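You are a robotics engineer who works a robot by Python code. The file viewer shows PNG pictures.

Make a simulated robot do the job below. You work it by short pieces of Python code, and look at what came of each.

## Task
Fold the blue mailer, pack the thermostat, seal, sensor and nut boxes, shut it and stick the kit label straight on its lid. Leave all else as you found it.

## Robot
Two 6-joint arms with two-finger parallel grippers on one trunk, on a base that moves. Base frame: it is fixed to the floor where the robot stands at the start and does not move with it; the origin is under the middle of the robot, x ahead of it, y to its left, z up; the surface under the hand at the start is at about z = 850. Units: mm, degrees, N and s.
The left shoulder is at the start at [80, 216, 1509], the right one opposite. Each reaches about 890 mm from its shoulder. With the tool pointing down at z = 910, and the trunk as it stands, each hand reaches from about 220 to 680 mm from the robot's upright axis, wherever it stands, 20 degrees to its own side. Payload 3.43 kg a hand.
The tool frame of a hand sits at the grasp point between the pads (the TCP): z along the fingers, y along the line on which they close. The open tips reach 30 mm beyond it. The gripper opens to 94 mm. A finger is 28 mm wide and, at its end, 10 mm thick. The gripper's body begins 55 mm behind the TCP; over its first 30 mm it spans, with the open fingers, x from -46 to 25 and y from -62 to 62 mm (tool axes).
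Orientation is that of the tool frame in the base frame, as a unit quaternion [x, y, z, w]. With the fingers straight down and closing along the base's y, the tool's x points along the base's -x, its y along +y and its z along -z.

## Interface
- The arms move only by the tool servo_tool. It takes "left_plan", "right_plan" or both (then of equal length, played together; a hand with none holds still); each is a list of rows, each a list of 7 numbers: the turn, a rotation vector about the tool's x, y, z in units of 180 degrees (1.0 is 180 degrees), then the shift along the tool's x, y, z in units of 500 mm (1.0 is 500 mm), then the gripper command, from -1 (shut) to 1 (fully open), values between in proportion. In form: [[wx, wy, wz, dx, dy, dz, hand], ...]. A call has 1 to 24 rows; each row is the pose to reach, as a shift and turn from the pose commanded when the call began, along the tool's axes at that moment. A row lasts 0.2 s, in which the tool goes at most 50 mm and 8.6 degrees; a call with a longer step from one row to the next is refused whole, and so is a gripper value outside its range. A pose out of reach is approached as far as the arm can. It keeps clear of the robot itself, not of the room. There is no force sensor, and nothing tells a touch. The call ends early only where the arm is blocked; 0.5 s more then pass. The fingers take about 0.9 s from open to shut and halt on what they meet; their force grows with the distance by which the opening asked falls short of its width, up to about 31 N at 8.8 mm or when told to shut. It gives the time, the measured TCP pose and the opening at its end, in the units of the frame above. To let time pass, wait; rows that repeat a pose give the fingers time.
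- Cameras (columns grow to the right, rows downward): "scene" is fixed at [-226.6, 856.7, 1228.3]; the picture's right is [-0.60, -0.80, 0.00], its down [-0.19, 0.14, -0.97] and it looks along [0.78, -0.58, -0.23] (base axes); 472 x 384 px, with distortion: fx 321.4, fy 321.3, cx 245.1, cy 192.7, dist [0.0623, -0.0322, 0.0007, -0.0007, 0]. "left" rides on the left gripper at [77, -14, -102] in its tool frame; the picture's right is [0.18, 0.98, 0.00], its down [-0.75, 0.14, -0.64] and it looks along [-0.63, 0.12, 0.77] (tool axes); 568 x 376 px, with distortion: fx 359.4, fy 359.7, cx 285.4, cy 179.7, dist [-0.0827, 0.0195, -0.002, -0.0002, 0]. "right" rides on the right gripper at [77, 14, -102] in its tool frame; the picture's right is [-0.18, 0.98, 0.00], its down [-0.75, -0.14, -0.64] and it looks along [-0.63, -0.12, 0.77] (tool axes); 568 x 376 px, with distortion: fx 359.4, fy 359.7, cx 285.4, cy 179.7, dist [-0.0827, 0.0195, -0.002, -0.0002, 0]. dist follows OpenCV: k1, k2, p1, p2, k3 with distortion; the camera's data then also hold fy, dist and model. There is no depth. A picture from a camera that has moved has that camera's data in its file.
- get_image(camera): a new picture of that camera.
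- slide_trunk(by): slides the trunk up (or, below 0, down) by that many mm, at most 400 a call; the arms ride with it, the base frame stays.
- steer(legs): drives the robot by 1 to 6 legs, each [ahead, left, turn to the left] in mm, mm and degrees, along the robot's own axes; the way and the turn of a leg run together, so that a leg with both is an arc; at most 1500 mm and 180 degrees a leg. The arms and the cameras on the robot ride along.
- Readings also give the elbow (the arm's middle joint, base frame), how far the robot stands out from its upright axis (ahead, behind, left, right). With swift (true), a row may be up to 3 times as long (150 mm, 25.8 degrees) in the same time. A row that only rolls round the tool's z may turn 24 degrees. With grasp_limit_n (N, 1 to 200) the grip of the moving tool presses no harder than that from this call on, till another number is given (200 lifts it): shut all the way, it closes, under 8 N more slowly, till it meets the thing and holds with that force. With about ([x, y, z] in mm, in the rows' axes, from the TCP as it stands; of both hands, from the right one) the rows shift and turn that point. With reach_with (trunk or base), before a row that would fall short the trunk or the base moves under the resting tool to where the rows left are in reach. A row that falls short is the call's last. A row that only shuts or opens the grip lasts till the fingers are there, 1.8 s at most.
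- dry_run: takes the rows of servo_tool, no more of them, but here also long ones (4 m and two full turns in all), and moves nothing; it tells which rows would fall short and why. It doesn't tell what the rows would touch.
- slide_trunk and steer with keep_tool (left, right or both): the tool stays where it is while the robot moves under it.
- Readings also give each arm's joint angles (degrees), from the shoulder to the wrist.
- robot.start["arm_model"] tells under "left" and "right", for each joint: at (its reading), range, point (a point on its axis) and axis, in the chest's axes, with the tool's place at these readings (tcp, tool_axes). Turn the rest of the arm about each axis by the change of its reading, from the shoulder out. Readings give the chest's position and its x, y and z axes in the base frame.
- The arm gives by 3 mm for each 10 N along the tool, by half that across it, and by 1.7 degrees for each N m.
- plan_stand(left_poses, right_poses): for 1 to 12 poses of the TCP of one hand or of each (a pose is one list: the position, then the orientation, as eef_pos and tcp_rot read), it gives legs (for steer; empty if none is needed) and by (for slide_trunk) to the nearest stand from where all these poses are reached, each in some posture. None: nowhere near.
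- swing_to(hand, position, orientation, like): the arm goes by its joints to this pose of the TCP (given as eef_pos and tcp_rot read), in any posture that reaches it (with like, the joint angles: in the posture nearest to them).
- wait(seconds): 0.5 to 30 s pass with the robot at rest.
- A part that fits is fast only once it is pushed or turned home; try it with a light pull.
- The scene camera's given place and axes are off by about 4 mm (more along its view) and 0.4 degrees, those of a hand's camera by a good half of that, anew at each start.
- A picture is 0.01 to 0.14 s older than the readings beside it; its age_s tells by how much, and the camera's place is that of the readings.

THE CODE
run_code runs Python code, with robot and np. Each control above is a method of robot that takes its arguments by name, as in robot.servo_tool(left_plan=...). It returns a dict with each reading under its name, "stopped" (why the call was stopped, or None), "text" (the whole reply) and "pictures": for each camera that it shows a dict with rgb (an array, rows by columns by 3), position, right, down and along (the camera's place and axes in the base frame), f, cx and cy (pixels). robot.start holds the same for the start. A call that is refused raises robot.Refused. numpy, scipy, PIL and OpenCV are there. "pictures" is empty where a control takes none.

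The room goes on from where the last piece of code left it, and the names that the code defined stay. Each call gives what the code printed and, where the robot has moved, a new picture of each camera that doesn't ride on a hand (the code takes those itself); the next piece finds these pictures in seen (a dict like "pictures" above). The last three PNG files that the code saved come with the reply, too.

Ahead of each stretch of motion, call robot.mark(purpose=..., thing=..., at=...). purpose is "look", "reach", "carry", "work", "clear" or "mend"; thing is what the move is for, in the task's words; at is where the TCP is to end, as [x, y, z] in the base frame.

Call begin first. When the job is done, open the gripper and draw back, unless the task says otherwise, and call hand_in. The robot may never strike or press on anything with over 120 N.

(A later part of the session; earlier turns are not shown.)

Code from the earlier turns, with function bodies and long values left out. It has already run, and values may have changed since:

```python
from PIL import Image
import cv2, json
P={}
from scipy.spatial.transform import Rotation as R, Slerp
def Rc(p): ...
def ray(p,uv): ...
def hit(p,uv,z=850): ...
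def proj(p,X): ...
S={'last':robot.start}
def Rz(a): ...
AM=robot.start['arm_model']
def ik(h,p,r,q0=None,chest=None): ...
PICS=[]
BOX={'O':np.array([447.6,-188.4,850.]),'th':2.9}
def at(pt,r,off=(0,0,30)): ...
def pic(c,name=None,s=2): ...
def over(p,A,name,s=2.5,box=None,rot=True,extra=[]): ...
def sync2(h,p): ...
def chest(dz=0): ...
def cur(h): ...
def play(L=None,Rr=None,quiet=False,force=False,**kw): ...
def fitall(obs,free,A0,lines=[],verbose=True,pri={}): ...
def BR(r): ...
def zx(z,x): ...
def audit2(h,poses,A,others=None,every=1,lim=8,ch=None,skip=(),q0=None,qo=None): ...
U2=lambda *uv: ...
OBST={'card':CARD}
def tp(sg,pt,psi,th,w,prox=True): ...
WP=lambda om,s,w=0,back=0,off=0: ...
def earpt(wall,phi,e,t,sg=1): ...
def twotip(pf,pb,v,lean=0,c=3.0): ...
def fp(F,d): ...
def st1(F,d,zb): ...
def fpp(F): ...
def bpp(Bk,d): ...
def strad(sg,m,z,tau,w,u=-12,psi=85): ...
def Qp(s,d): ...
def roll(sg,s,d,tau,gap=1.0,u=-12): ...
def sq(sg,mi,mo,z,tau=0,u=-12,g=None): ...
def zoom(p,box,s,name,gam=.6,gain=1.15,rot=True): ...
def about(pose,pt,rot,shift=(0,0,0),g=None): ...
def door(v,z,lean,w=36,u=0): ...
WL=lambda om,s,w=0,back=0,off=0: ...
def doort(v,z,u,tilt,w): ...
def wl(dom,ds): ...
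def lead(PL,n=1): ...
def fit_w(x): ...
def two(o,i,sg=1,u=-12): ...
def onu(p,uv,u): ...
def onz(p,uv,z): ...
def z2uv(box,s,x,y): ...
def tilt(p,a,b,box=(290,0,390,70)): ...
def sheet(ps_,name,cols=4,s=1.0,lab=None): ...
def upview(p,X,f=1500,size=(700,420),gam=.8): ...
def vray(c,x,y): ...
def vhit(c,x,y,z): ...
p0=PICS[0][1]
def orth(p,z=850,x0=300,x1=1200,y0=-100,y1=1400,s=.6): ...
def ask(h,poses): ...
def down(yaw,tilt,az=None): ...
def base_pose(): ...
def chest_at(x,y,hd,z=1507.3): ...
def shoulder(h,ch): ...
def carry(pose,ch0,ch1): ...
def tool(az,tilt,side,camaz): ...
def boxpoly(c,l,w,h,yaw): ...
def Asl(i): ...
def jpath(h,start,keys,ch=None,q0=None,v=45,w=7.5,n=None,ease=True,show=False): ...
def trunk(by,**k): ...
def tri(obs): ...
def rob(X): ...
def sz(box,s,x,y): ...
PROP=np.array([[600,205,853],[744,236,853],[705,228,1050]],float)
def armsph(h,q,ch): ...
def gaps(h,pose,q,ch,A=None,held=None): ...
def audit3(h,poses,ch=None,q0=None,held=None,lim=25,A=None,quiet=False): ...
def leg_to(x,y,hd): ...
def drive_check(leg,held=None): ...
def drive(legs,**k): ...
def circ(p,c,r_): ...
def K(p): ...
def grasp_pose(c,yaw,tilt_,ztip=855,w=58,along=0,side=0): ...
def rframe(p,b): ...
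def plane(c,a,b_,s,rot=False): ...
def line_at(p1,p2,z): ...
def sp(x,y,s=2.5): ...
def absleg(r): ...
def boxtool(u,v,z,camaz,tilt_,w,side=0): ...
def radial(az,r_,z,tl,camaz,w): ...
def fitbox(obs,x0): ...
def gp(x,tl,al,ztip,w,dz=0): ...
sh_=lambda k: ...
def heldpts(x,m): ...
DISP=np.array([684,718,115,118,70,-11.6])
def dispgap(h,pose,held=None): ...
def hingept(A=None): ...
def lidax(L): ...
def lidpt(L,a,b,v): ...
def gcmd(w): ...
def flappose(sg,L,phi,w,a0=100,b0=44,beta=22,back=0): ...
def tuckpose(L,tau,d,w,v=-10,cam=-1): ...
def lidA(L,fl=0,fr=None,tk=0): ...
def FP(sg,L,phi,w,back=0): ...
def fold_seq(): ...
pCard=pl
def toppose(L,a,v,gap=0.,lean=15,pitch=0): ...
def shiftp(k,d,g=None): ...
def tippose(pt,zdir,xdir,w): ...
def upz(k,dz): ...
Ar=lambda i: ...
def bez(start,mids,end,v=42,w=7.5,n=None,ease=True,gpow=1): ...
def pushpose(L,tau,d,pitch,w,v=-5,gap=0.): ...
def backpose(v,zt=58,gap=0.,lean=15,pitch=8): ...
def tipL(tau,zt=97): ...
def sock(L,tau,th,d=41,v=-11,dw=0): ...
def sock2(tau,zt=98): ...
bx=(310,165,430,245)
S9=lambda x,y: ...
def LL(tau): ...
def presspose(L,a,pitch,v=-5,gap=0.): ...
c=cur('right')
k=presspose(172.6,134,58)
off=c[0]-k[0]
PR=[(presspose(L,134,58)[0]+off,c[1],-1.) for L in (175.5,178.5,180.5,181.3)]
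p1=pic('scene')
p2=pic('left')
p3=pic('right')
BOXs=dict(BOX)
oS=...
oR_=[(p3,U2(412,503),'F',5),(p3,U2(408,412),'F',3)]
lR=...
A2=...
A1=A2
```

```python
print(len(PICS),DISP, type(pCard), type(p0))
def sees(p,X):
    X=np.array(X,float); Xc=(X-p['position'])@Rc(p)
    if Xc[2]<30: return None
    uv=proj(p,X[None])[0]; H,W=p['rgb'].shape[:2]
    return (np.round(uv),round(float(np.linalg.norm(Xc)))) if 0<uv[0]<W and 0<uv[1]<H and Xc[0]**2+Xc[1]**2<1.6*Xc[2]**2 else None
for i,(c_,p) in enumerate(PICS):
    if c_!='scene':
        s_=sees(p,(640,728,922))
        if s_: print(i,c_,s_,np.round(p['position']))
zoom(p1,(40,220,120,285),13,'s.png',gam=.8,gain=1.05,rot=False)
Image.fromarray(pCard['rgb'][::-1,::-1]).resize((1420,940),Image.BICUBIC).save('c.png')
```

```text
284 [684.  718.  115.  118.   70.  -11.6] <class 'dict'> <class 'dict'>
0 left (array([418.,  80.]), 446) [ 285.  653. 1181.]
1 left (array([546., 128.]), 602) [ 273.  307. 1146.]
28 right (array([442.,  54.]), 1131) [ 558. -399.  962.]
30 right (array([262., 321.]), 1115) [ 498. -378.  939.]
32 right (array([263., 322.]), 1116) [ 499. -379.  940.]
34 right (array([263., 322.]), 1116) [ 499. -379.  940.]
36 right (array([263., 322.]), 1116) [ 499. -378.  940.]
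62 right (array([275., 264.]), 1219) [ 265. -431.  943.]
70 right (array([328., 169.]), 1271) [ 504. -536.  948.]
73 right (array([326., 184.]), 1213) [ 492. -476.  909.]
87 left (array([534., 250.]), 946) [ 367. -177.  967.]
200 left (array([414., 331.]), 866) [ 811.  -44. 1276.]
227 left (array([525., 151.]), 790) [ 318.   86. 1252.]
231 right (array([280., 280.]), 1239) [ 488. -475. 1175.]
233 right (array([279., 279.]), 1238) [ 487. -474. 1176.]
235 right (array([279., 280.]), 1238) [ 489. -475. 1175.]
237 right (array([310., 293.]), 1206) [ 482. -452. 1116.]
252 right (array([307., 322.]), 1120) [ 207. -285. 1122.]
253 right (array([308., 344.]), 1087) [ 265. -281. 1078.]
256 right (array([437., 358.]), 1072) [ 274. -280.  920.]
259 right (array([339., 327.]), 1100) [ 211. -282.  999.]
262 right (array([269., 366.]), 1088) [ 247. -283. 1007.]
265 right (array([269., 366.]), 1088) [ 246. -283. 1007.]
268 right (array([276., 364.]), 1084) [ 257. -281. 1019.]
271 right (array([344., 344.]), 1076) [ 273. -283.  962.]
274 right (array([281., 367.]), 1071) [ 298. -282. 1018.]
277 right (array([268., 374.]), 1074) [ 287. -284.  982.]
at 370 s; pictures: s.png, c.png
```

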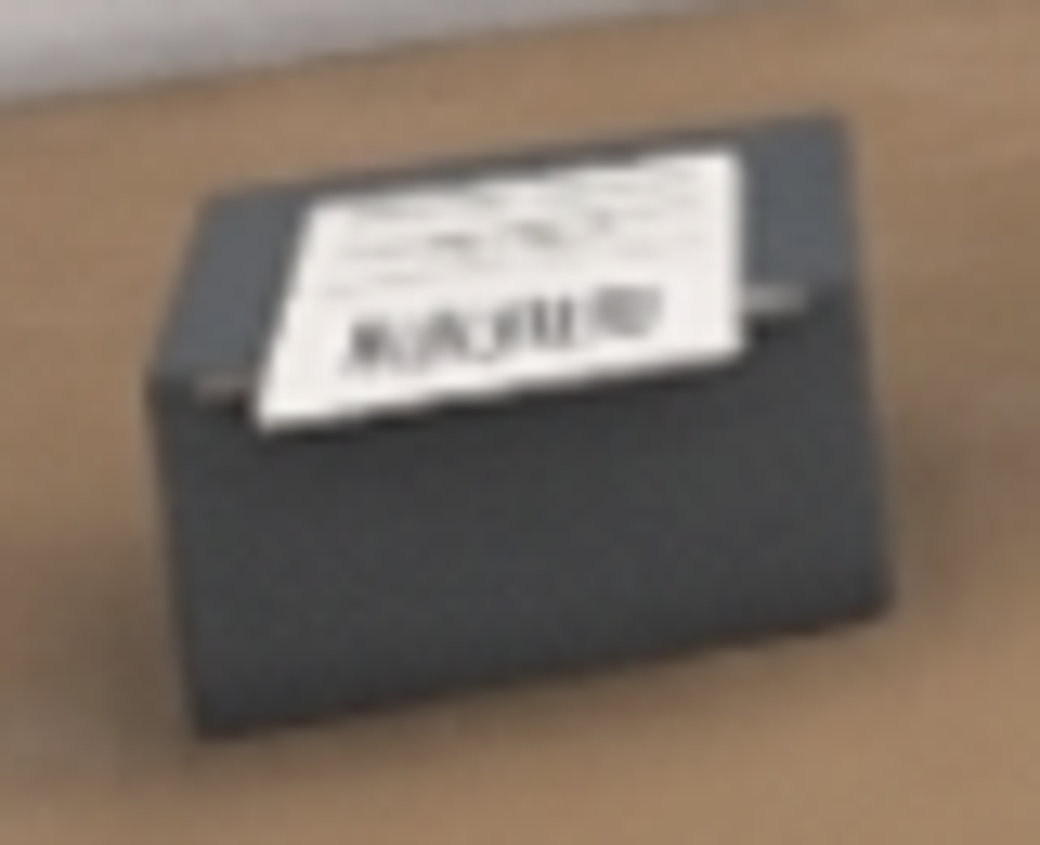

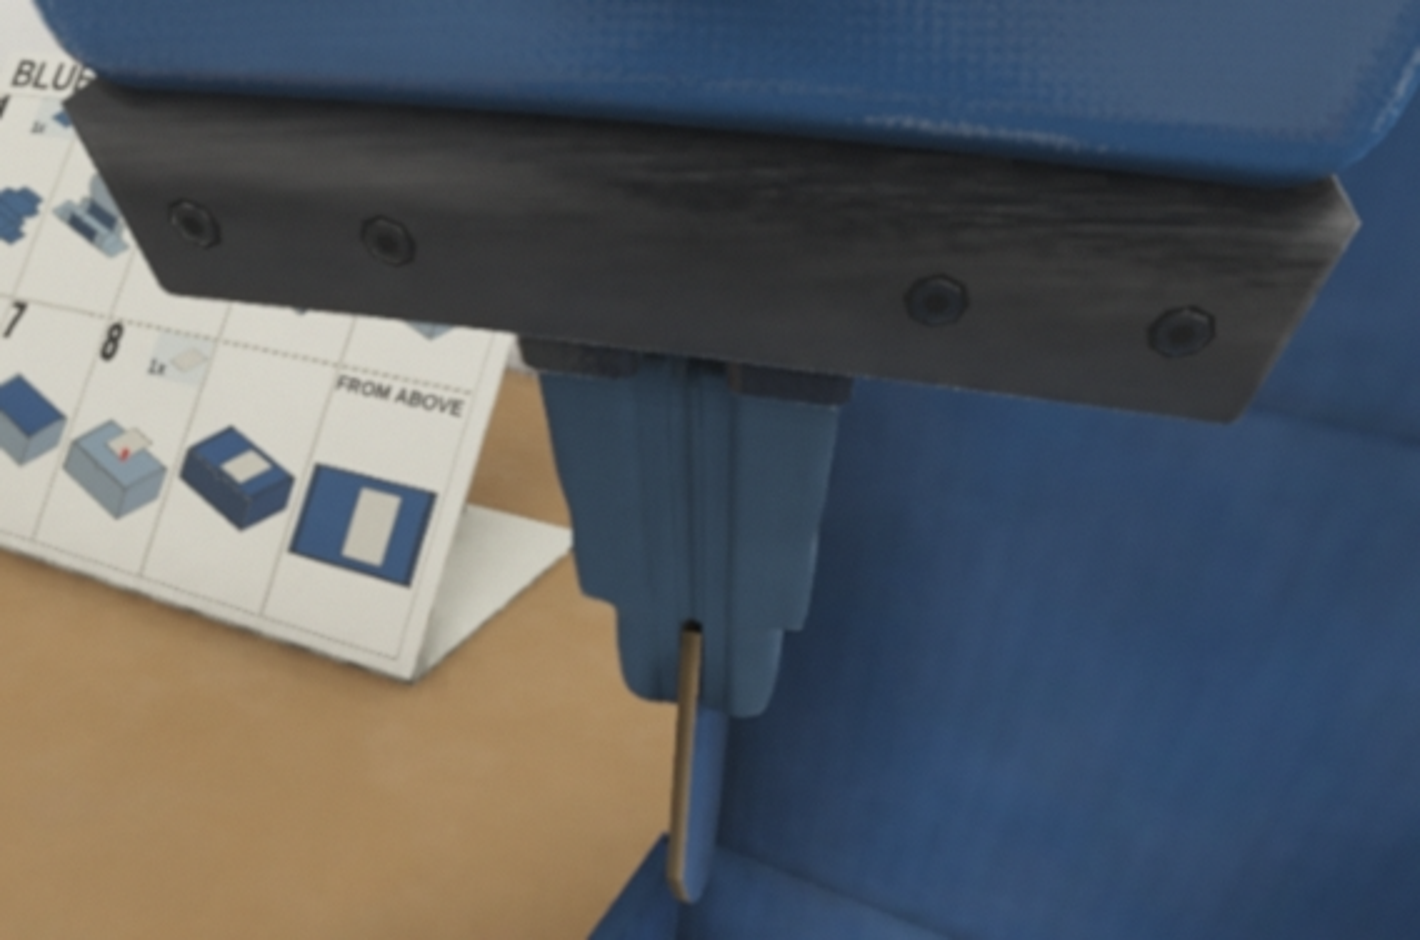

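```python
pa=PICS[0][1]; pb=PICS[1][1]
zoom(pa,(350,0,520,150),6,'a.png',gam=1,gain=1)
zoom(pb,(488,70,568,170),9,'b.png',gam=1,gain=1)
zoom(pCard,(385,125,555,225),8,'c.png',gam=1,gain=1.15)
```

```text
at 370 s; pictures: a.png, b.png, c.png
```

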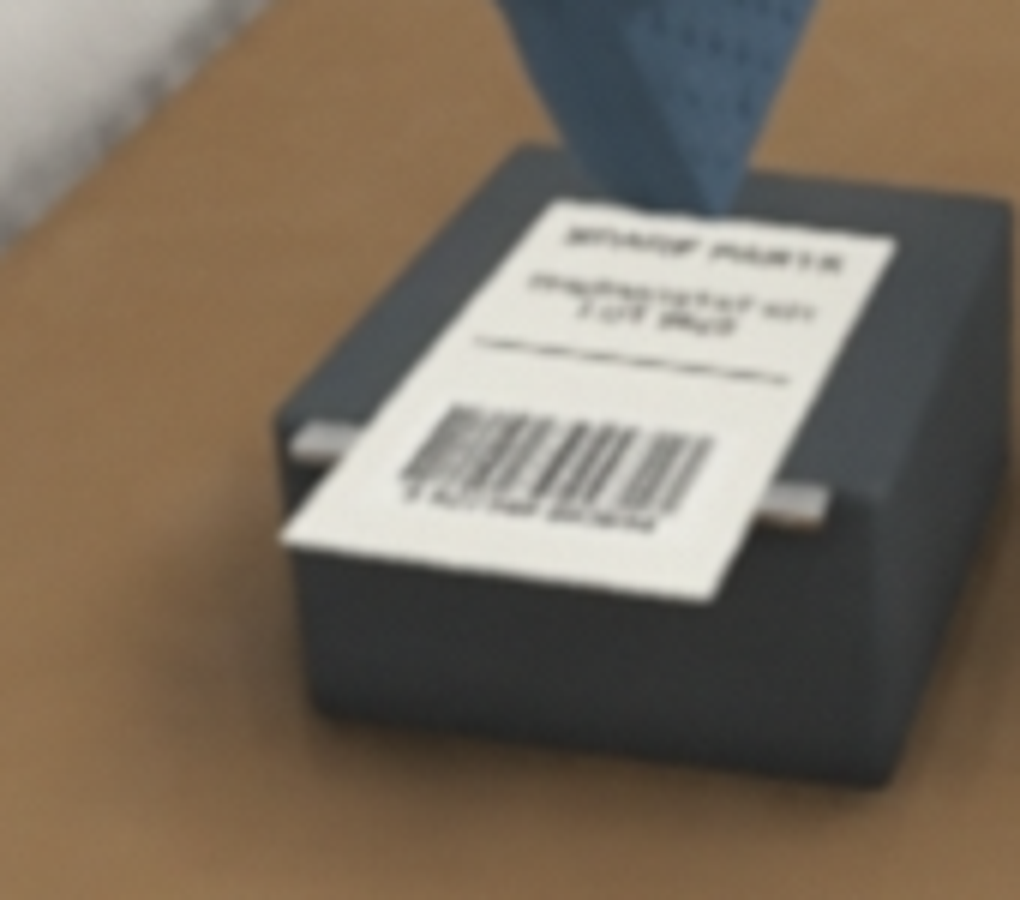

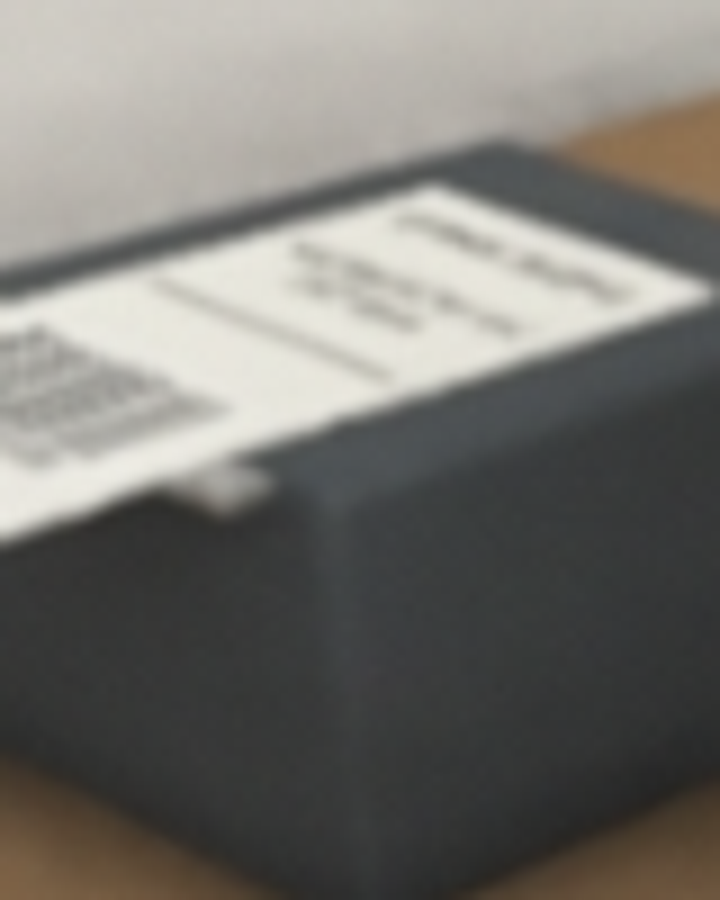

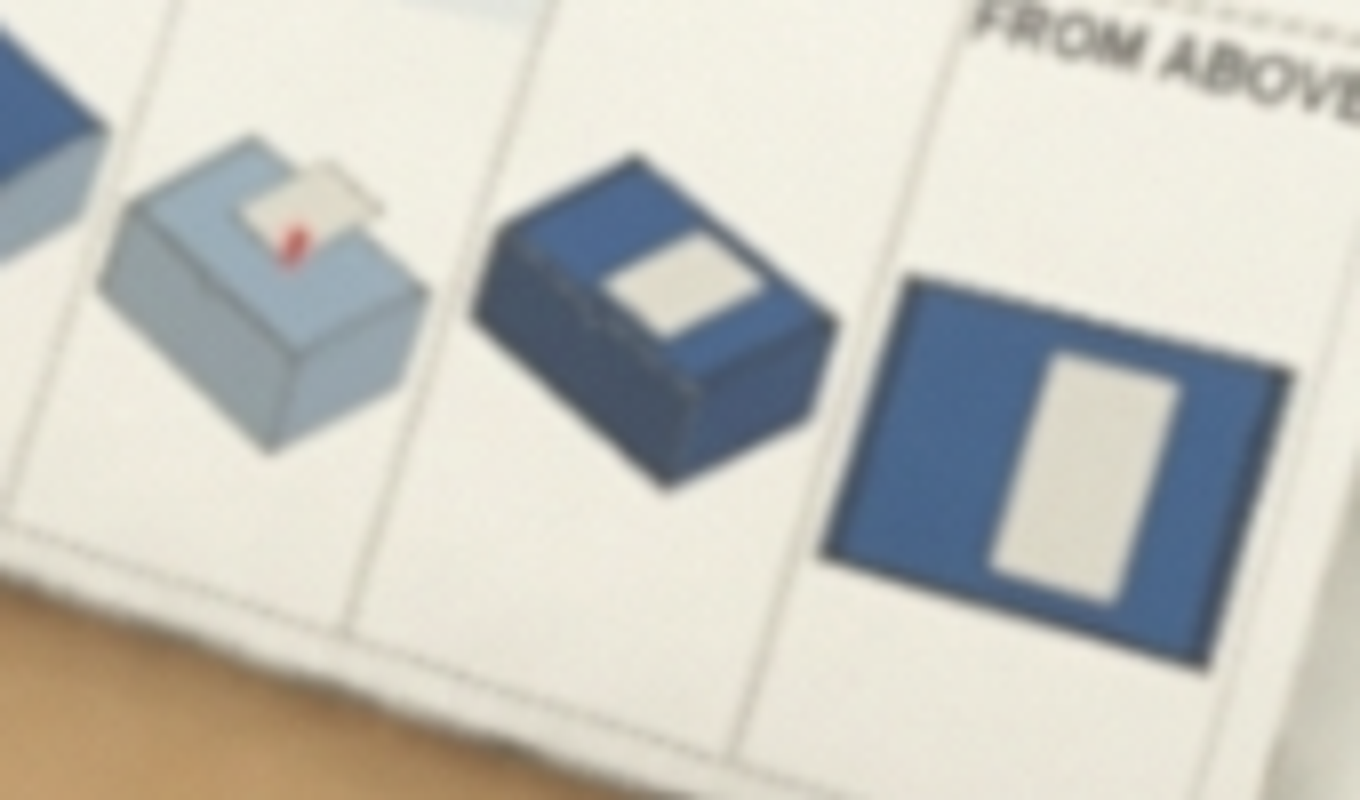

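```python
def zr(box,s,x,y):
    W=(box[2]-box[0])*s; H=(box[3]-box[1])*s; return sz(box,s,W-1-x,H-1-y)
ba=(350,0,520,150); bb=(488,70,568,170); bc=(385,125,555,225); bs=(40,220,120,285)
# card homography (undistorted rays)
def nrm(p,uv): d=ray(p,uv)[0]@Rc(p); return d[:2]/d[2]
src=np.array([nrm(pCard,zr(bc,8,*x)) for x in [(907,273),(1296,372),(1206,673),(818,553)]],np.float32)
dst=np.array([[77.5,117],[77.5,-117],[-78,-117],[-78,117]],np.float32); H=cv2.getPerspectiveTransform(src,dst)
lab=np.array([nrm(pCard,zr(bc,8,*x)) for x in [(1056,351),(1182,384),(1116,607),(989,569)]],np.float32)
lb=cv2.perspectiveTransform(lab[None],H)[0]; print(np.round(lb,1),lb.mean(0))
A_=[(554,198),(897,238),(714,602),(279,541)]; S_=[(312,208),(738,149),(746,354),(257,432)]
for a,s in zip(A_,S_):
    print(np.round(hit(pa,zr(ba,6,*a),920.5),1),np.round(hit(p1,sz(bs,13,*s),920.5),1), tri([(pa,zr(ba,6,*a)),(p1,sz(bs,13,*s))]) if False else '')
print(np.round(hit(pb,zr(bb,9,433,183),920.5),1),np.round(hit(pb,zr(bb,9,716,291),920.5),1))
print('bar',[np.round(hit(pa,zr(ba,6,*a),920),1) for a in [(312,424),(290,452),(832,488),(820,516)]])
print('top',[np.round(hit(pa,zr(ba,6,*a),920),1) for a in [(522,142),(1015,200),(885,495),(275,412)]],'bottom',[np.round(hit(pa,zr(ba,6,*a),850),1) for a in [(313,712),(888,788)]])
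```

```text
[[ 57.3  16.3]
 [ 57.3 -58.6]
 [-59.8 -59.5]
 [-60.   16. ]] [ -1.3 -21.4]
[[722.7 754.6 920.5]] [[732.4 749.  920.5]] 
[[706.6 677.9 920.5]] [[717.4 672.3 920.5]] 
[[589.4 701.7 920.5]] [[595.2 698.7 920.5]] 
[[606.2 778.2 920.5]] [[610.1 775.5 920.5]] 
[[723.4 764.6 920.5]] [[705.5 688.1 920.5]]
bar [array([[640.4, 782.7, 920. ]]), array([[631.9, 784.1, 920. ]]), array([[620.5, 684.5, 920. ]]), array([[612.5, 686. , 920. ]])]
top [array([[748.7, 767.2, 920. ]]), array([[724. , 652.2, 920. ]]), array([[618.3, 674.7, 920. ]]), array([[644.1, 790.5, 920. ]])] bottom [array([[640.8, 789.8, 850. ]]), array([[617. , 674.4, 850. ]])]
at 370 s; pictures: none, as the robot has not moved
```

```python
pic('scene','s.png',2.5)
Image.fromarray(pa['rgb'][::-1,::-1]).resize((1420,940),Image.BICUBIC).save('a.png')
Image.fromarray(pb['rgb'][::-1,::-1]).resize((1420,940),Image.BICUBIC).save('b.png')
print(OBST.keys())
```

```text
dict_keys(['card'])
at 370 s; pictures: s.png, a.png, b.png
```

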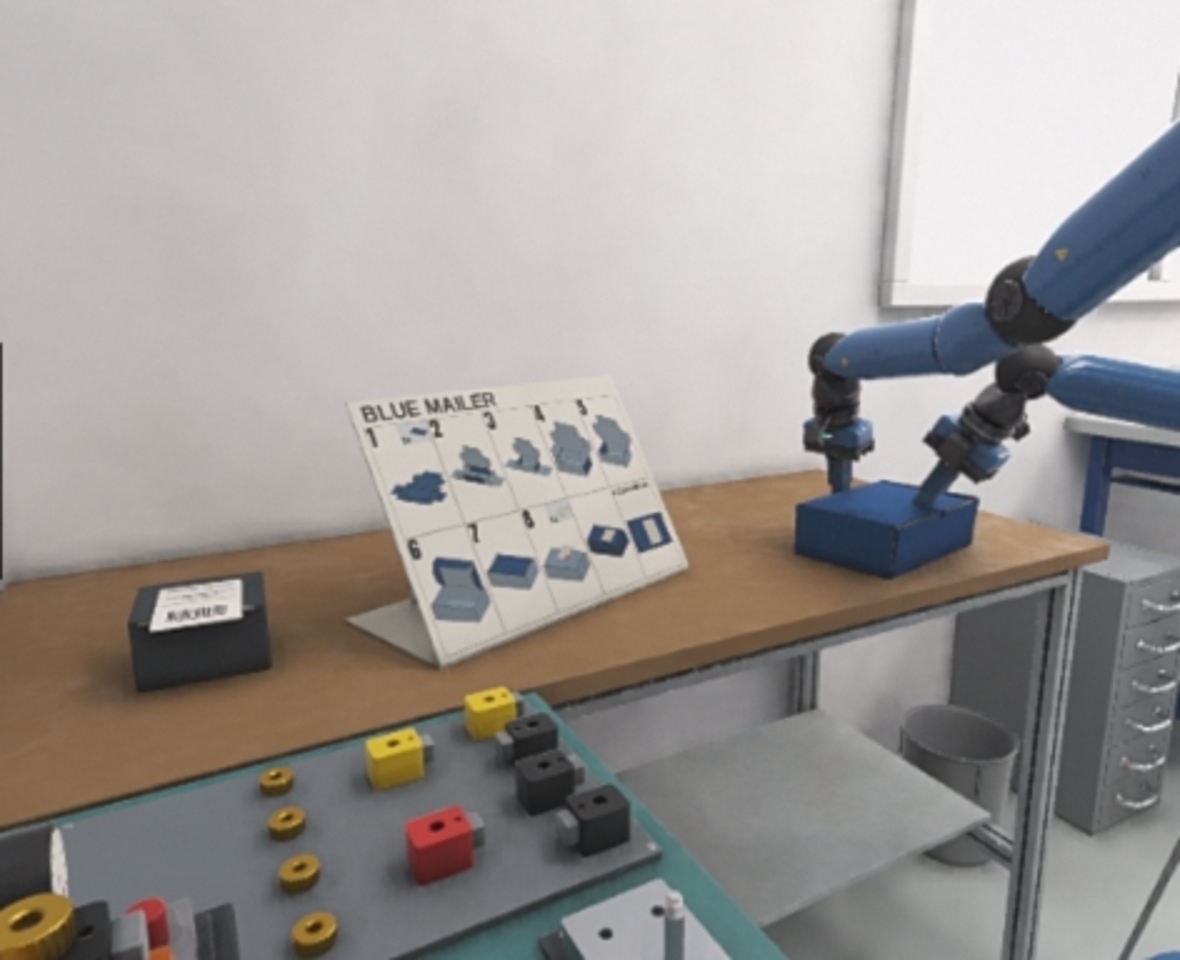

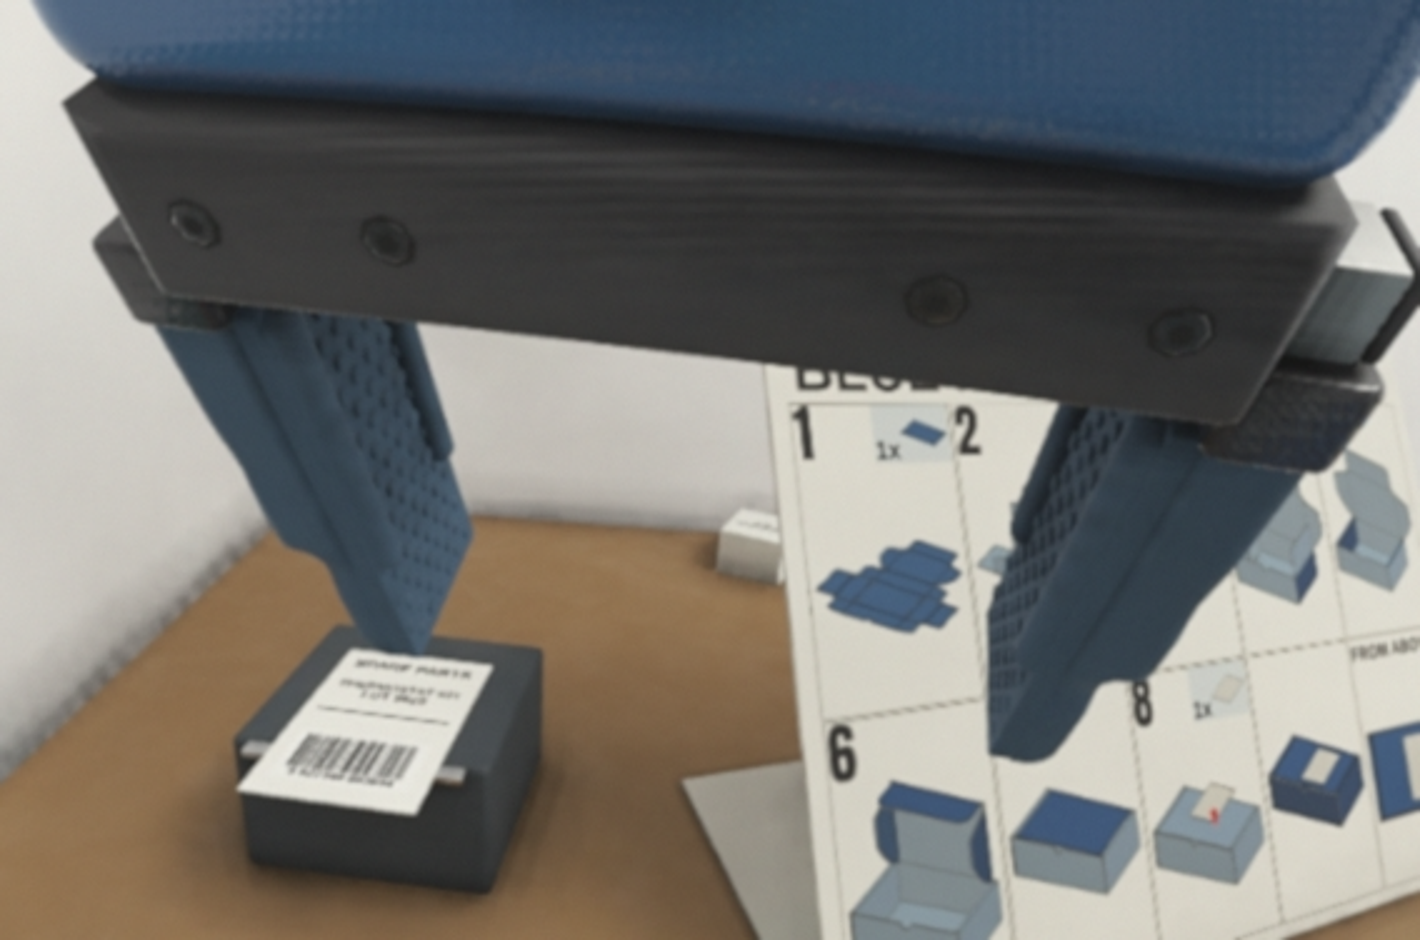

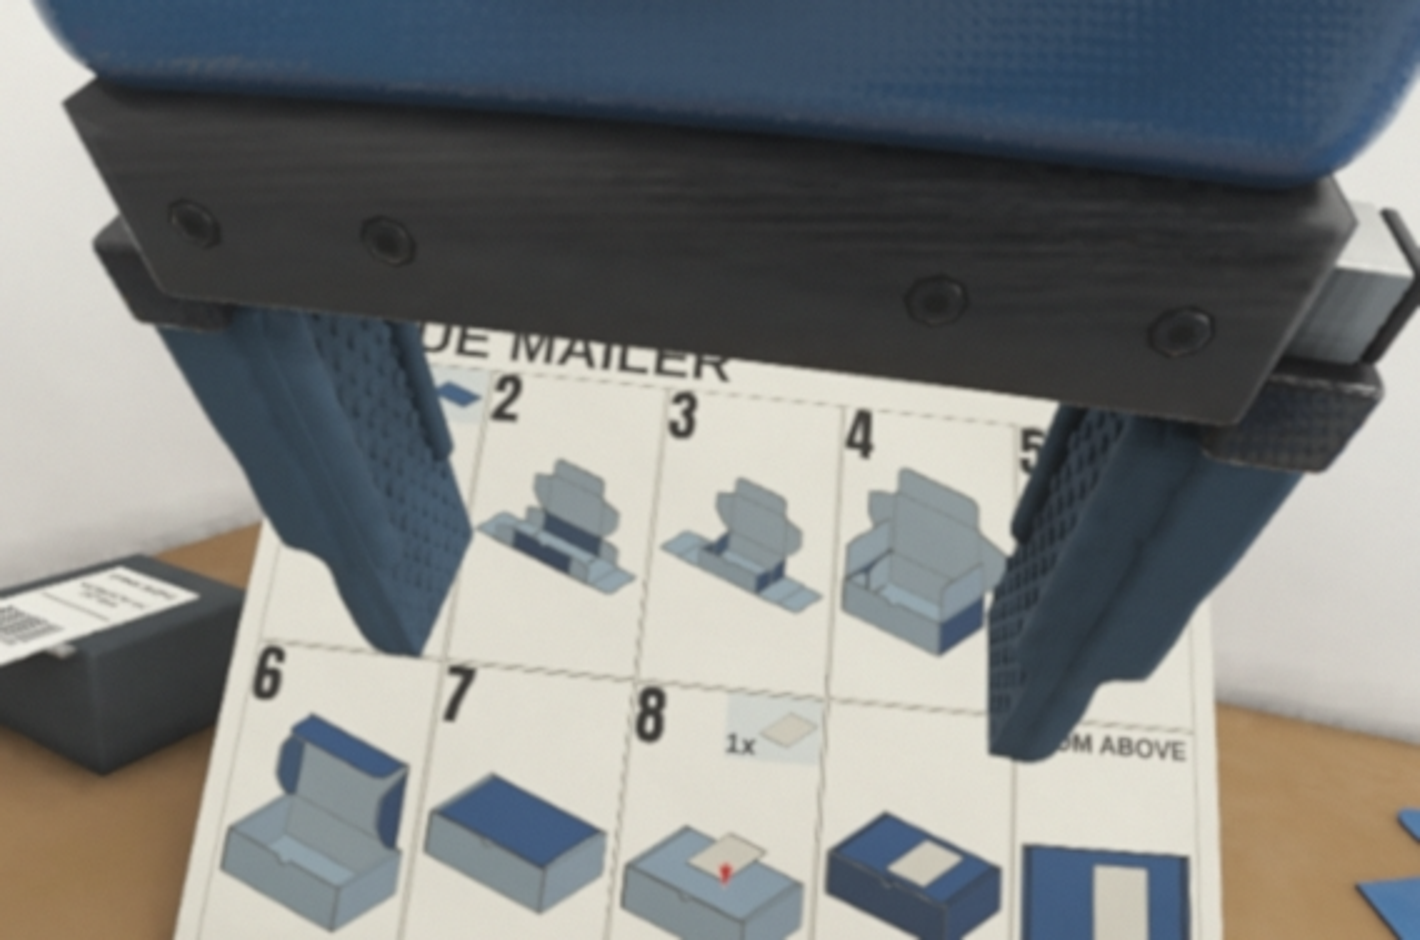

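```python
ps_=P['scene']
for nm,b,t in [('yellow1',(478,738),(472,700)),('yellow2',(378,790),(372,745)),('black1',(520,762),(515,725)),('black2',(532,815),(528,770)),('black3',(585,857),(580,803)),('red',(420,884),(414,830)),('brass1',(276,793),(276,775)),('brass2',(287,838),(287,815)),('brass3',(298,890),(298,865)),('brass4',(314,952),(314,925)),('roll',(62,900),(52,826)),('redknob',(150,950),(148,902)),('pin',(676,960),(673,895))]:
    X=hit(ps_,sp(*b),857)[0]; d=ray(ps_,sp(*t))[0]; o=ps_['position']; s=np.linalg.norm(X[:2]-o[:2])/np.linalg.norm(d[:2]); print(nm,np.round(X),'top z',round(o[2]+s*d[2]))
print('green corner',np.round(hit(ps_,sp(532,692),850)),np.round(hit(ps_,sp(0,832),850)))
print(PROP); print(np.array(AM['left']['range']))
```

```text
yellow1 [355. 572. 857.] top z 893
yellow2 [336. 668. 857.] top z 895
black1 [302. 562. 857.] top z 890
black2 [237. 590. 857.] top z 893
black3 [177. 585. 857.] top z 898
red [221. 683. 857.] top z 896
brass1 [380. 730. 857.] top z 872
brass2 [320. 738. 857.] top z 875
brass3 [264. 747. 857.] top z 875
brass4 [207. 754. 857.] top z 874
roll [345. 865. 857.] top z 909
redknob [267. 828. 857.] top z 888
pin [ 76. 592. 857.] top z 899
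green corner [[410. 486. 850.]] [[464. 895. 850.]]
[[ 600.  205.  853.]
 [ 744.  236.  853.]
 [ 705.  228. 1050.]]
[[-107.  107.]
 [ -66.  124.]
 [   0.    0.]
 [   2.  147.]
 [-164.  164.]
 [-115.  115.]
 [-172.  172.]]
at 370 s; pictures: none, as the robot has not moved
```

```python
LABE=np.array([599.,739.,920.5]); LABAZ=-11.4   # middle of the label's near end
def labpose(back=0,up=0,pitch=12,az=None,w=30,depth=15,cam=1,side=0,E=None,laz=None):
    laz=LABAZ if laz is None else laz; az=laz if az is None else az; E=LABE if E is None else E
    f=Rz(laz).apply([1,0,0]); l=Rz(laz).apply([0,1,0]); z=Rz(az).apply([np.cos(np.radians(pitch)),0,-np.sin(np.radians(pitch))]); r_=zx(z,Rz(az).apply([0,cam,0]))
    return (E+f*depth+l*side-z*back+np.array([0,0,up])-r_.apply([0,0,30]),r_,gcmd(w))
seeds={1:np.array([60,30,0,50,90,-60,0.]),-1:np.array([60,30,0,50,90,-60,170.])}
for st in [(-96,150,3),(-96,200,3),(-40,180,3),(-40,200,15),(0,200,3),(0,200,20),(60,200,3),(60,200,20),(0,230,30),(100,230,0)]:
    for cz in (1457,1380):
        ch=chest_at(*st,cz); k=labpose(); q,e=ik('left',k[0],k[1],seeds[1],ch); k2=labpose(back=60,up=20); q2,e2=ik('left',k2[0],k2[1],q,ch)
        print(st,cz,np.round(q),round(e),np.round(q2),round(e2))
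```

```text
(-96, 150, 3) 1457 [ 39.  45.   0.  12.  98. -43. 149.] 61 [ 46.  45.   0.  12.  95. -54. 149.] 26
(-96, 150, 3) 1380 [ 41.  49.   0.  12.  95. -50. 154.] 24 [ 47.  55.   0.   2.  96. -61. 148.] 7
(-96, 200, 3) 1457 [ 36.  43.   0.  12. 102. -44. 146.] 41 [ 43.  43.   0.  12.  99. -56. 146.] 4
(-96, 200, 3) 1380 [ 38.  47.   0.  12.  99. -51. 151.] 3 [ 44.  53.   0.   2.  99. -63. 146.] 30
(-40, 180, 3) 1457 [ 43.  41.   0.  12.  99. -52. 145.] 25 [ 50.  47.   0.   2.  98. -64. 139.] 6
(-40, 180, 3) 1380 [ 44.  51.   0.   2. 100. -60. 144.] 11 [ 51.  52.   0.   2.  95. -71. 145.] 42
(-40, 200, 15) 1457 [ 25.  42.   0.  12. 103. -46. 145.] 33 [ 31.  47.   0.   2. 103. -58. 139.] 1
(-40, 200, 15) 1380 [ 26.  52.   0.   2. 103. -53. 143.] 3 [ 33.  52.   0.   2.  99. -65. 145.] 37
(0, 200, 3) 1457 [ 45.  39.   0.  12. 100. -59. 142.] 2 [ 53.  44.   0.   2.  97. -71. 137.] 26
(0, 200, 3) 1380 [ 47.  49.   0.   2.  99. -67. 141.] 35 [ 54.  49.   0.   2.  94. -78. 143.] 63
(0, 200, 20) 1457 [ 21.  41.   0.  12. 102. -49. 144.] 24 [ 28.  46.   0.   2. 102. -61. 138.] 9
(0, 200, 20) 1380 [ 23.  51.   0.   2. 103. -57. 143.] 12 [ 29.  51.   0.   2.  98. -69. 144.] 46
(60, 200, 3) 1457 [ 52.  41.   0.   2.  99. -68. 134.] 15 [ 60.  42.   0.   2.  93. -79. 135.] 42
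(60, 200, 3) 1380 [ 52.  17.   0.  63.  84. -66. 172.] 12 [ 59.  13.   0.  72.  84. -74. 172.] 28
(60, 200, 20) 1457 [ 27.  39.   0.  12. 101. -58. 142.] 0 [ 33.  20.   0.  53.  85. -63. 167.] 0
(60, 200, 20) 1380 [ 28.  48.   0.   2. 100. -66. 141.] 36 [ 35.  49.   0.   2.  95. -78. 142.] 66
(0, 230, 30) 1457 [  6.  42.   0.  12. 105. -43. 144.] 33 [ 12.  47.   0.   2. 106. -56. 138.] 4
(0, 230, 30) 1380 [  7.  52.   0.   2. 106. -51. 142.] 4 [ 14.  52.   0.   2. 102. -63. 144.] 41
(100, 230, 0) 1457 [ 58.  11.   0.  59.  85. -67. 164.] 0 [ 67.   6.   0.  73.  80. -76. 171.] 0
(100, 230, 0) 1380 [ 59.   8.   0.  74.  84. -70. 172.] 19 [ 67.   5.   0.  82.  84. -79. 172.] 32
at 370 s; pictures: none, as the robot has not moved
```

```python
def ikb(h,k,ch,seeds):
    best=None
    for s in seeds:
        q,e=ik(h,k[0],k[1],np.array(s,float),ch)
        if q[3]>=11 and (best is None or e<best[1]): best=(q,e)
    return best or (q,e)
for cam,sd in ((1,[[50,20,0,55,90,-60,160]]),(-1,[[50,20,0,55,90,-60,-20]])):
  print('cam',cam)
  for st in [(-40,200,3),(0,200,3),(0,230,3),(40,200,3),(60,220,3),(60,220,15),(100,230,3)]:
    for cz in (1457,1400):
        ch=chest_at(*st,cz); out=[]
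        for k in (labpose(cam=cam),labpose(back=50,up=10,cam=cam),labpose(back=40,up=70,cam=cam)):
            q,e=ikb('left',k,ch,sd); out.append('%s %d'%(np.round(q[[0,1,3,4,5,6]]).astype(int),e))
        print(st,cz,*out)
```

```text
cam 1
(-40, 200, 3) 1457 [ 41  41  12 101 -53 144] 16 [ 47  31  32  92 -59 156] 0 [ 46  25  53  84 -59 172] 4
(-40, 200, 3) 1400 [ 42  32  37  89 -55 164] 0 [ 47  24  54  84 -60 172] 4 [ 47  26  58  86 -62 172] 28
(0, 200, 3) 1457 [ 45  39  12 100 -59 142] 1 [ 51  23  45  87 -63 162] 0 [ 50  21  59  84 -64 172] 9
(0, 200, 3) 1400 [ 46  25  50  85 -58 170] 0 [ 51  20  60  84 -65 172] 9 [ 50  21  65  86 -66 172] 33
(0, 230, 3) 1457 [ 43  27  35  94 -56 154] 0 [ 48  18  54  86 -61 166] 0 [ 48  16  64  85 -62 172] 14
(0, 230, 3) 1400 [ 43  20  57  85 -56 172] 2 [ 49  16  65  85 -63 172] 14 [ 48  16  70  87 -64 172] 38
(40, 200, 3) 1457 [ 49  26  37  91 -61 155] 0 [ 55  18  54  84 -67 165] 0 [ 54  16  65  83 -68 172] 13
(40, 200, 3) 1400 [ 49  19  58  83 -62 172] 1 [ 55  16  65  83 -69 172] 12 [ 55  16  70  86 -70 172] 37
(60, 220, 3) 1457 [ 50  19  49  88 -62 161] 0 [ 56  13  62  83 -68 168] 0 [ 55  11  71  84 -69 172] 17
(60, 220, 3) 1400 [ 50  14  65  83 -63 172] 6 [ 56  11  71  83 -70 172] 16 [ 55  11  77  86 -71 172] 41
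(60, 220, 15) 1457 [ 32  25  39  93 -57 156] 0 [ 38  16  56  85 -62 167] 0 [ 37  15  66  85 -63 172] 15
(60, 220, 15) 1400 [ 32  19  59  84 -58 172] 3 [ 38  14  67  84 -64 172] 15 [ 37  15  72  87 -65 172] 39
(100, 230, 3) 1457 [ 53  12  59  85 -65 164] 0 [ 60   7  69  82 -72 169] 0 [ 59   6  77  83 -73 172] 19
(100, 230, 3) 1400 [ 54   9  71  83 -67 172] 10 [ 61   6  77  83 -75 172] 18 [ 60   6  83  86 -75 172] 44
cam -1
(-40, 200, 3) 1457 [ 41  41  12 101 -53 -36] 16 [ 47  31  32  92 -59 -24] 0 [ 46  25  55  82 -59  -5] 0
(-40, 200, 3) 1400 [ 42  32  37  89 -55 -16] 0 [ 47  24  56  82 -60  -5] 0 [ 46  22  69  76 -61   8] 0
(0, 200, 3) 1457 [ 45  39  12 100 -59 -38] 1 [ 51  23  45  87 -63 -18] 0 [ 50  19  63  80 -63  -3] 0
(0, 200, 3) 1400 [ 46  25  50  85 -58 -10] 0 [ 51  19  64  80 -64  -3] 0 [ 50  18  76  75 -66   9] 0
(0, 230, 3) 1457 [ 43  27  35  94 -56 -26] 0 [ 48  18  54  86 -61 -14] 0 [ 47  15  69  79 -61   0] 0
(0, 230, 3) 1400 [ 43  20  58  84 -56  -7] 0 [ 48  14  70  79 -62   0] 0 [ 47  14  81  74 -64  12] 0
(40, 200, 3) 1457 [ 49  26  37  91 -61 -25] 0 [ 55  18  54  84 -67 -15] 0 [ 54  15  69  79 -68  -1] 0
(40, 200, 3) 1400 [ 49  19  59  83 -62  -7] 0 [ 55  14  70  79 -69  -2] 0 [ 54  14  81  75 -70  10] 0
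(60, 220, 3) 1457 [ 50  19  49  88 -62 -19] 0 [ 56  13  62  83 -68 -12] 0 [ 55  10  76  79 -69   0] 0
(60, 220, 3) 1400 [ 50  14  67  81 -63  -4] 0 [ 56  10  76  79 -70   0] 0 [ 55   9  87  75 -71  11] 0
(60, 220, 15) 1457 [ 32  25  39  93 -57 -24] 0 [ 38  16  56  85 -62 -13] 0 [ 37  14  71  79 -63   0] 0
(60, 220, 15) 1400 [ 32  18  61  83 -57  -6] 0 [ 38  13  72  79 -64   0] 0 [ 37  12  83  74 -65  12] 0
(100, 230, 3) 1457 [ 53  12  59  85 -65 -16] 0 [ 60   7  69  82 -72 -11] 0 [ 59   5  82  78 -73   1] 0
(100, 230, 3) 1400 [ 53   8  74  80 -67  -3] 0 [ 60   5  82  78 -74   0] 0 [ 59   5  93  75 -75  11] 0
at 370 s; pictures: none, as the robot has not moved
```

```python
print({k:v for k,v in S['last'].items() if 'stand' in k or 'out' in k})
A0c=dict(A1); A0=dict(lidA(180,90,90,90),F=84.5)
ST=(50,220,3.4); cz=chest()[0][2]; chS=chest_at(*ST,cz); ch0=chest()
print(ask('left',[labpose(cam=-1)[:2]]))
TV=labpose(back=130,up=85,pitch=14,cam=-1,w=36,side=-30); qTV,e=ikb('left',TV,chS,[[50,15,0,70,85,-60,-10]]); print('travel',np.round(TV[0]),np.round(qTV),e)
TV0=carry(TV[:2],chS,ch0)[:2]+(TV[2],); print(np.round(TV0[0]))
sync2('left',p2); c=cur('left'); qL=np.array(S['last']['left_joint angles'])
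k1=(c[0]+BR(R.identity()).apply([7,3,25]),c[1],-1.); k2=(c[0]+BR(R.identity()).apply([5,25,75]),c[1],-1.)
PL=jpath('left',c,[k1,k2,TV0+(qTV,)],q0=qL,v=46,w=8)
c=cur('right'); RR=at((-70,-80,215),zx((np.cos(1.),0,-np.sin(1.)),(0,-1,0)),(0,0,30))+(-1.,)
PR=bez(c,[(-55,-5,130)],RR,v=35)
Q=audit3('left',PL,ch0,q0=qL); audit2('left',PL,A0,PR,q0=qL,lim=10); audit2('right',PR,A0,PL,q0=np.array(S['last']['right_joint angles']),lim=10)
for k,q in zip(PL,Q): print(np.round(k[0]),np.round(q))
```

```text
{"right joints allow a turn about the tool's z of": [220.0, -110.0], 'stands out': [706.0, 377.0, 371.0, 355.0]}
{'legs': [[150.0, 375.0, 0.0]], 'by': -300.0}
travel [ 456.  737. 1044.] [ 63.   1.   0.  95.  75. -80.   9.] 7.586448036393375e-11
[ 313.  267. 1044.]
reading vs picture [ 0.5 -1.3 -0.3] [-0.  -0.1  0. ]
   0 [ 571. -179.  961.]  {'lid': 12, 'walls': 12} [ 43.  42. -79.]
left 24 rows; ik 0.0 {'armcard': 187, 'handcard': 138, 'wall': 328, 'lid': 12, 'walls': 12, 'bench': 77} q min [-13.   1.   0.  42.  14. -92. -78.] max [ 63.  43.   0.  95.  75. -79.   9.]
   l 0 [ 95.  -6. 111.]  ['arm-OTHER 27']
left 24 rows, ik 0.0 min [-13.   1.   0.  42.  14. -92. -78.] max [ 63.  43.   0.  95.  75. -79.   9.] step 11.0 end [ 63.   1.   0.  95.  75. -80.   9.]
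right 6 rows, ik 0.0 min [-36.   5.   0. 100. -17. -98. -69.] max [-29.   7.   0. 123. -14. -80. -57.] step 6.0 end [-29.   5.   0. 123. -14. -98. -69.]
[ 571. -179.  961.] [-13.  43.   0.  42.  14. -79. -78.]
[ 571. -167. 1003.] [-12.  42.   0.  53.  14. -89. -77.]
[ 568. -128. 1016.] [ -8.  38.   0.  62.  14. -92. -75.]
[ 562.  -85. 1016.] [ -3.  34.   0.  69.  16. -92. -72.]
[ 552.  -49. 1015.] [  1.  30.   0.  74.  18. -91. -68.]
[ 540.  -18. 1013.] [  5.  27.   0.  78.  20. -91. -65.]
[ 527.    9. 1011.] [  9.  25.   0.  81.  23. -91. -61.]
[ 514.   33. 1009.] [ 13.  22.   0.  84.  26. -91. -56.]
[ 500.   54. 1008.] [ 16.  20.   0.  86.  29. -90. -52.]
[ 487.   73. 1007.] [ 20.  18.   0.  87.  32. -90. -48.]
[ 474.   91. 1006.] [ 23.  16.   0.  89.  35. -89. -44.]
[ 461.  107. 1007.] [ 27.  15.   0.  90.  38. -89. -40.]
[ 449.  123. 1007.] [ 30.  13.   0.  91.  41. -88. -35.]
[ 437.  138. 1009.] [ 33.  12.   0.  92.  44. -88. -31.]
[ 424.  152. 1010.] [ 37.  11.   0.  93.  47. -87. -27.]
[ 412.  166. 1013.] [ 40.   9.   0.  93.  50. -86. -23.]
[ 400.  179. 1016.] [ 43.   8.   0.  94.  54. -86. -18.]
[ 388.  193. 1019.] [ 46.   7.   0.  94.  57. -85. -14.]
[ 375.  206. 1023.] [ 49.   6.   0.  94.  60. -84. -10.]
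[ 363.  220. 1027.] [ 53.   5.   0.  95.  63. -83.  -6.]
[ 349.  233. 1032.] [ 56.   4.   0.  95.  67. -83.  -1.]
[ 335.  247. 1037.] [ 59.   3.   0.  95.  70. -82.   3.]
[ 321.  260. 1042.] [ 62.   2.   0.  95.  73. -81.   7.]
[ 313.  267. 1044.] [ 63.   1.   0.  95.  75. -80.   9.]
at 370 s; pictures: scene
```

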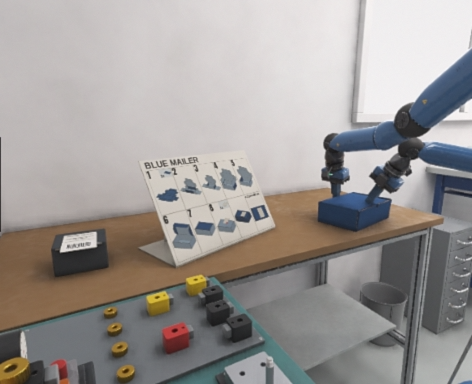

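```python
ST=(60,212,3.4); chS=chest_at(*ST,cz)
TV=labpose(back=105,up=80,pitch=14,cam=-1,w=36,side=-20); qTV,e=ikb('left',TV,chS,[[50,15,0,70,85,-60,-10]]); print('travel',np.round(TV[0]),np.round(qTV),e)
TV0=carry(TV[:2],chS,ch0)[:2]+(TV[2],)
c=cur('left'); PL=jpath('left',c,[k1,k2,TV0+(qTV,)],q0=qL,v=46,w=8.2)
Q=audit3('left',PL,ch0,q0=qL); print(len(PL))
robot.mark(purpose='clear',thing='blue mailer, shut; left hand heads for the kit label',at=[float(x) for x in TV0[0]])
r=play(PL,PR)
p1=pic('scene'); p2=pic('left','l.png'); p3=pic('right')
sync2('right',p3); sync2('left',p2)
over(p3,A0,'r.png',s=2)
zoom(p1,bx,9,'s.png',gam=.6,gain=1.2,rot=False)
```

```text
travel [ 481.  742. 1033.] [ 62.   4.   0.  89.  75. -78.   7.] 2.0460165839356373e-11
   0 [ 571. -179.  961.]  {'lid': 12, 'walls': 12} [ 43.  42. -79.]
left 23 rows; ik 0.0 {'armcard': 180, 'handcard': 131, 'wall': 328, 'lid': 12, 'walls': 12, 'bench': 78} q min [-13.   4.   0.  42.  14. -92. -78.] max [ 62.  43.   0.  89.  75. -78.   7.]
23
dry: every row is in reach 
t=375.0 stop=None
 l [ 326.9  277.  1033.1] w=36.0 err=[-2.  -2.7 -0.1] 0.3deg q=[ 62.   4.   0.  90.  75. -78.   7.]
 r [ 397.8 -267.3 1088.8] w=0.0 err=[ 0.1  1.1 -1.4] 0.5deg q=[-29.   4.   0. 123. -15. -97. -69.]
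reading vs picture [ 1.  -0.  -1.5] [0.  0.  0.1]
reading vs picture [-0.1 -1.6 -1.7] [0.  0.1 0.1]
at 375 s; pictures: scene, l.png, r.png, s.png
```

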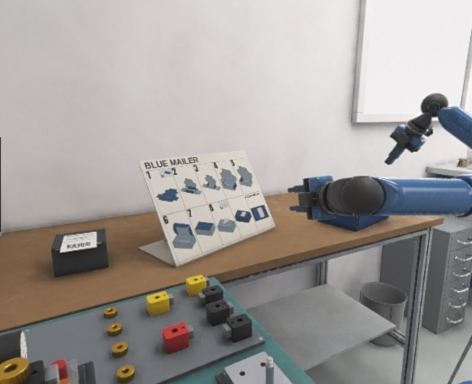

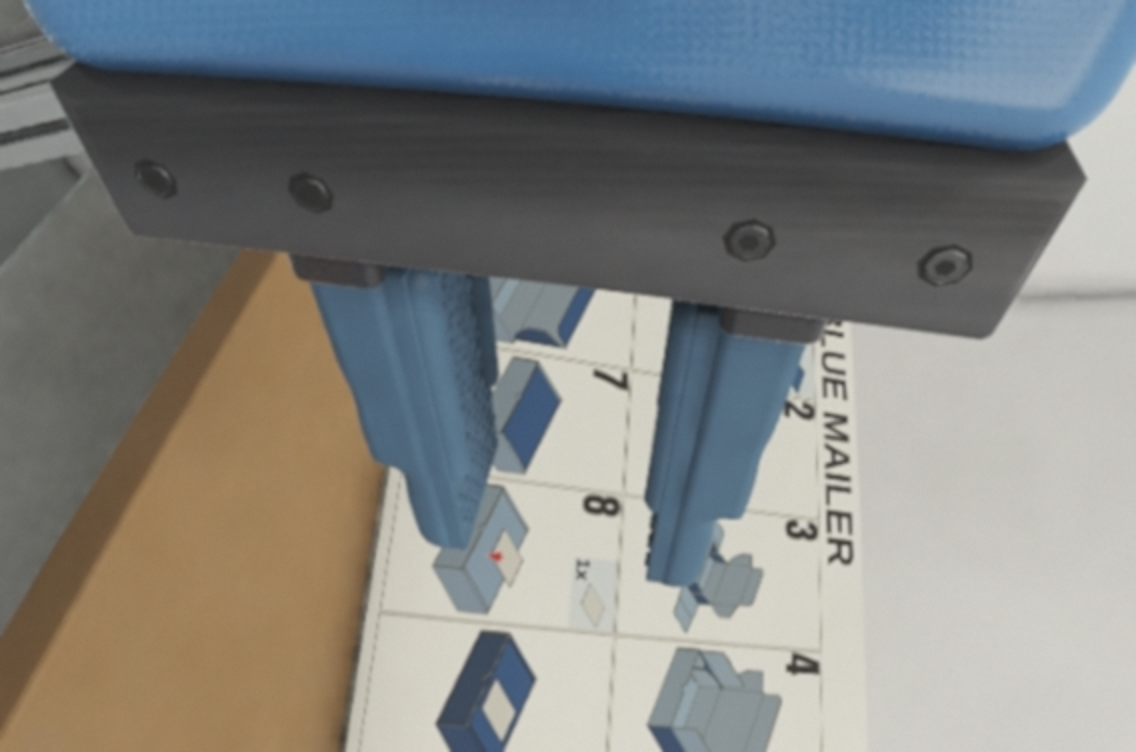

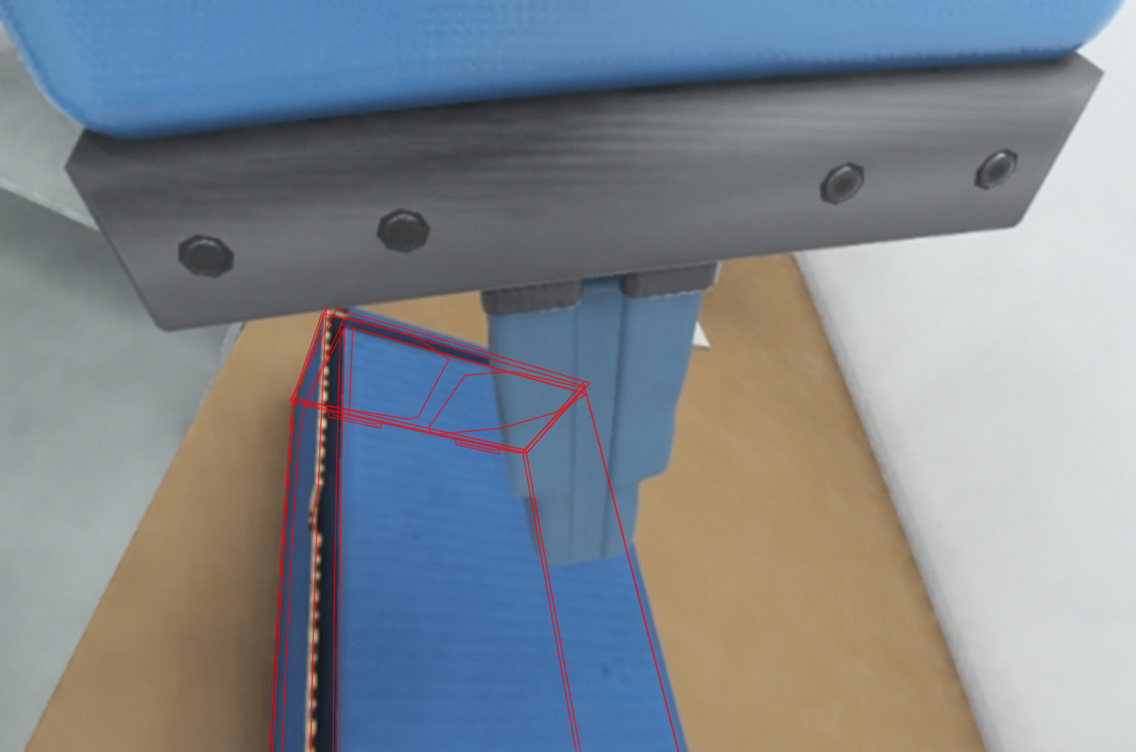

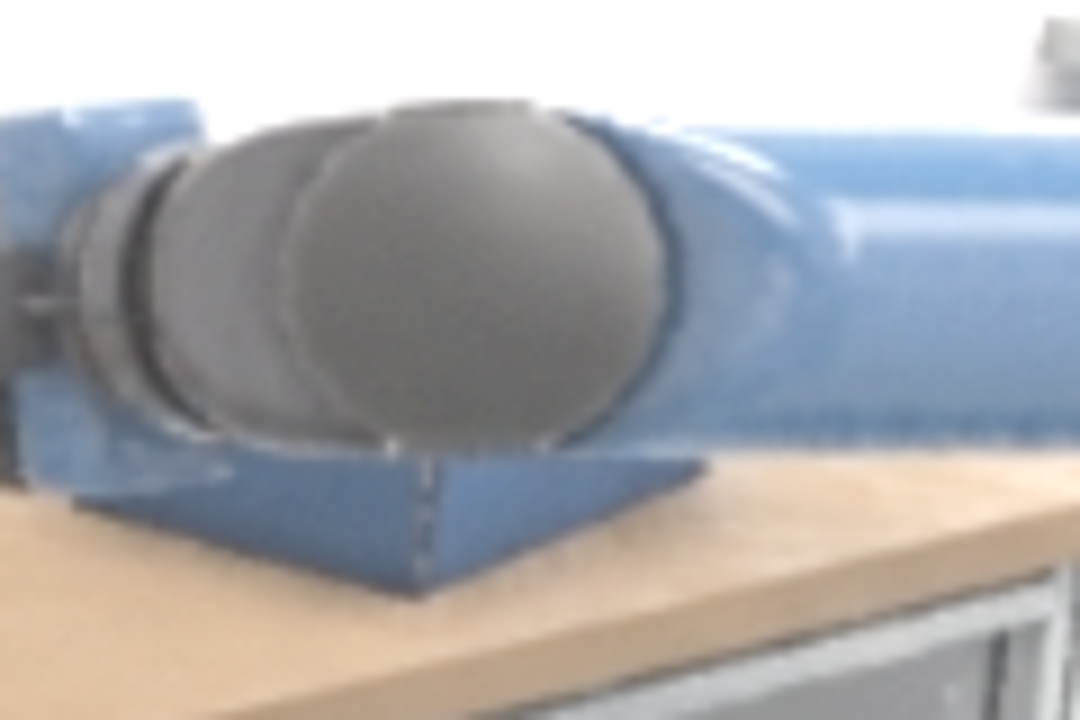

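```python
HOME=base_pose().copy(); leg=leg_to(*ST); print(HOME,leg); drive_check(leg);
```

```text
[ -96.1 -250.8    3.4] [183.2722268298548, 452.7276674479109, 0.0]
left 13 rows; ik 0.0 {'armcard': 230, 'handcard': 124, 'wall': 568, 'lid': 348, 'walls': 338, 'bench': 140} q min [ 62.   4.   0.  90.  75. -78.   7.] max [ 62.   4.   0.  90.  75. -78.   7.]
right 13 rows; ik 0.0 {'armcard': 191, 'handcard': 101, 'wall': 432, 'lid': 132, 'walls': 131, 'bench': 208} q min [-29.   5.   0. 123. -15. -97. -69.] max [-29.   5.   0. 123. -15. -97. -69.]
end [  64.  213. 1456.] left tcp [ 483.  740. 1033.]
at 375 s; pictures: none, as the robot has not moved
```

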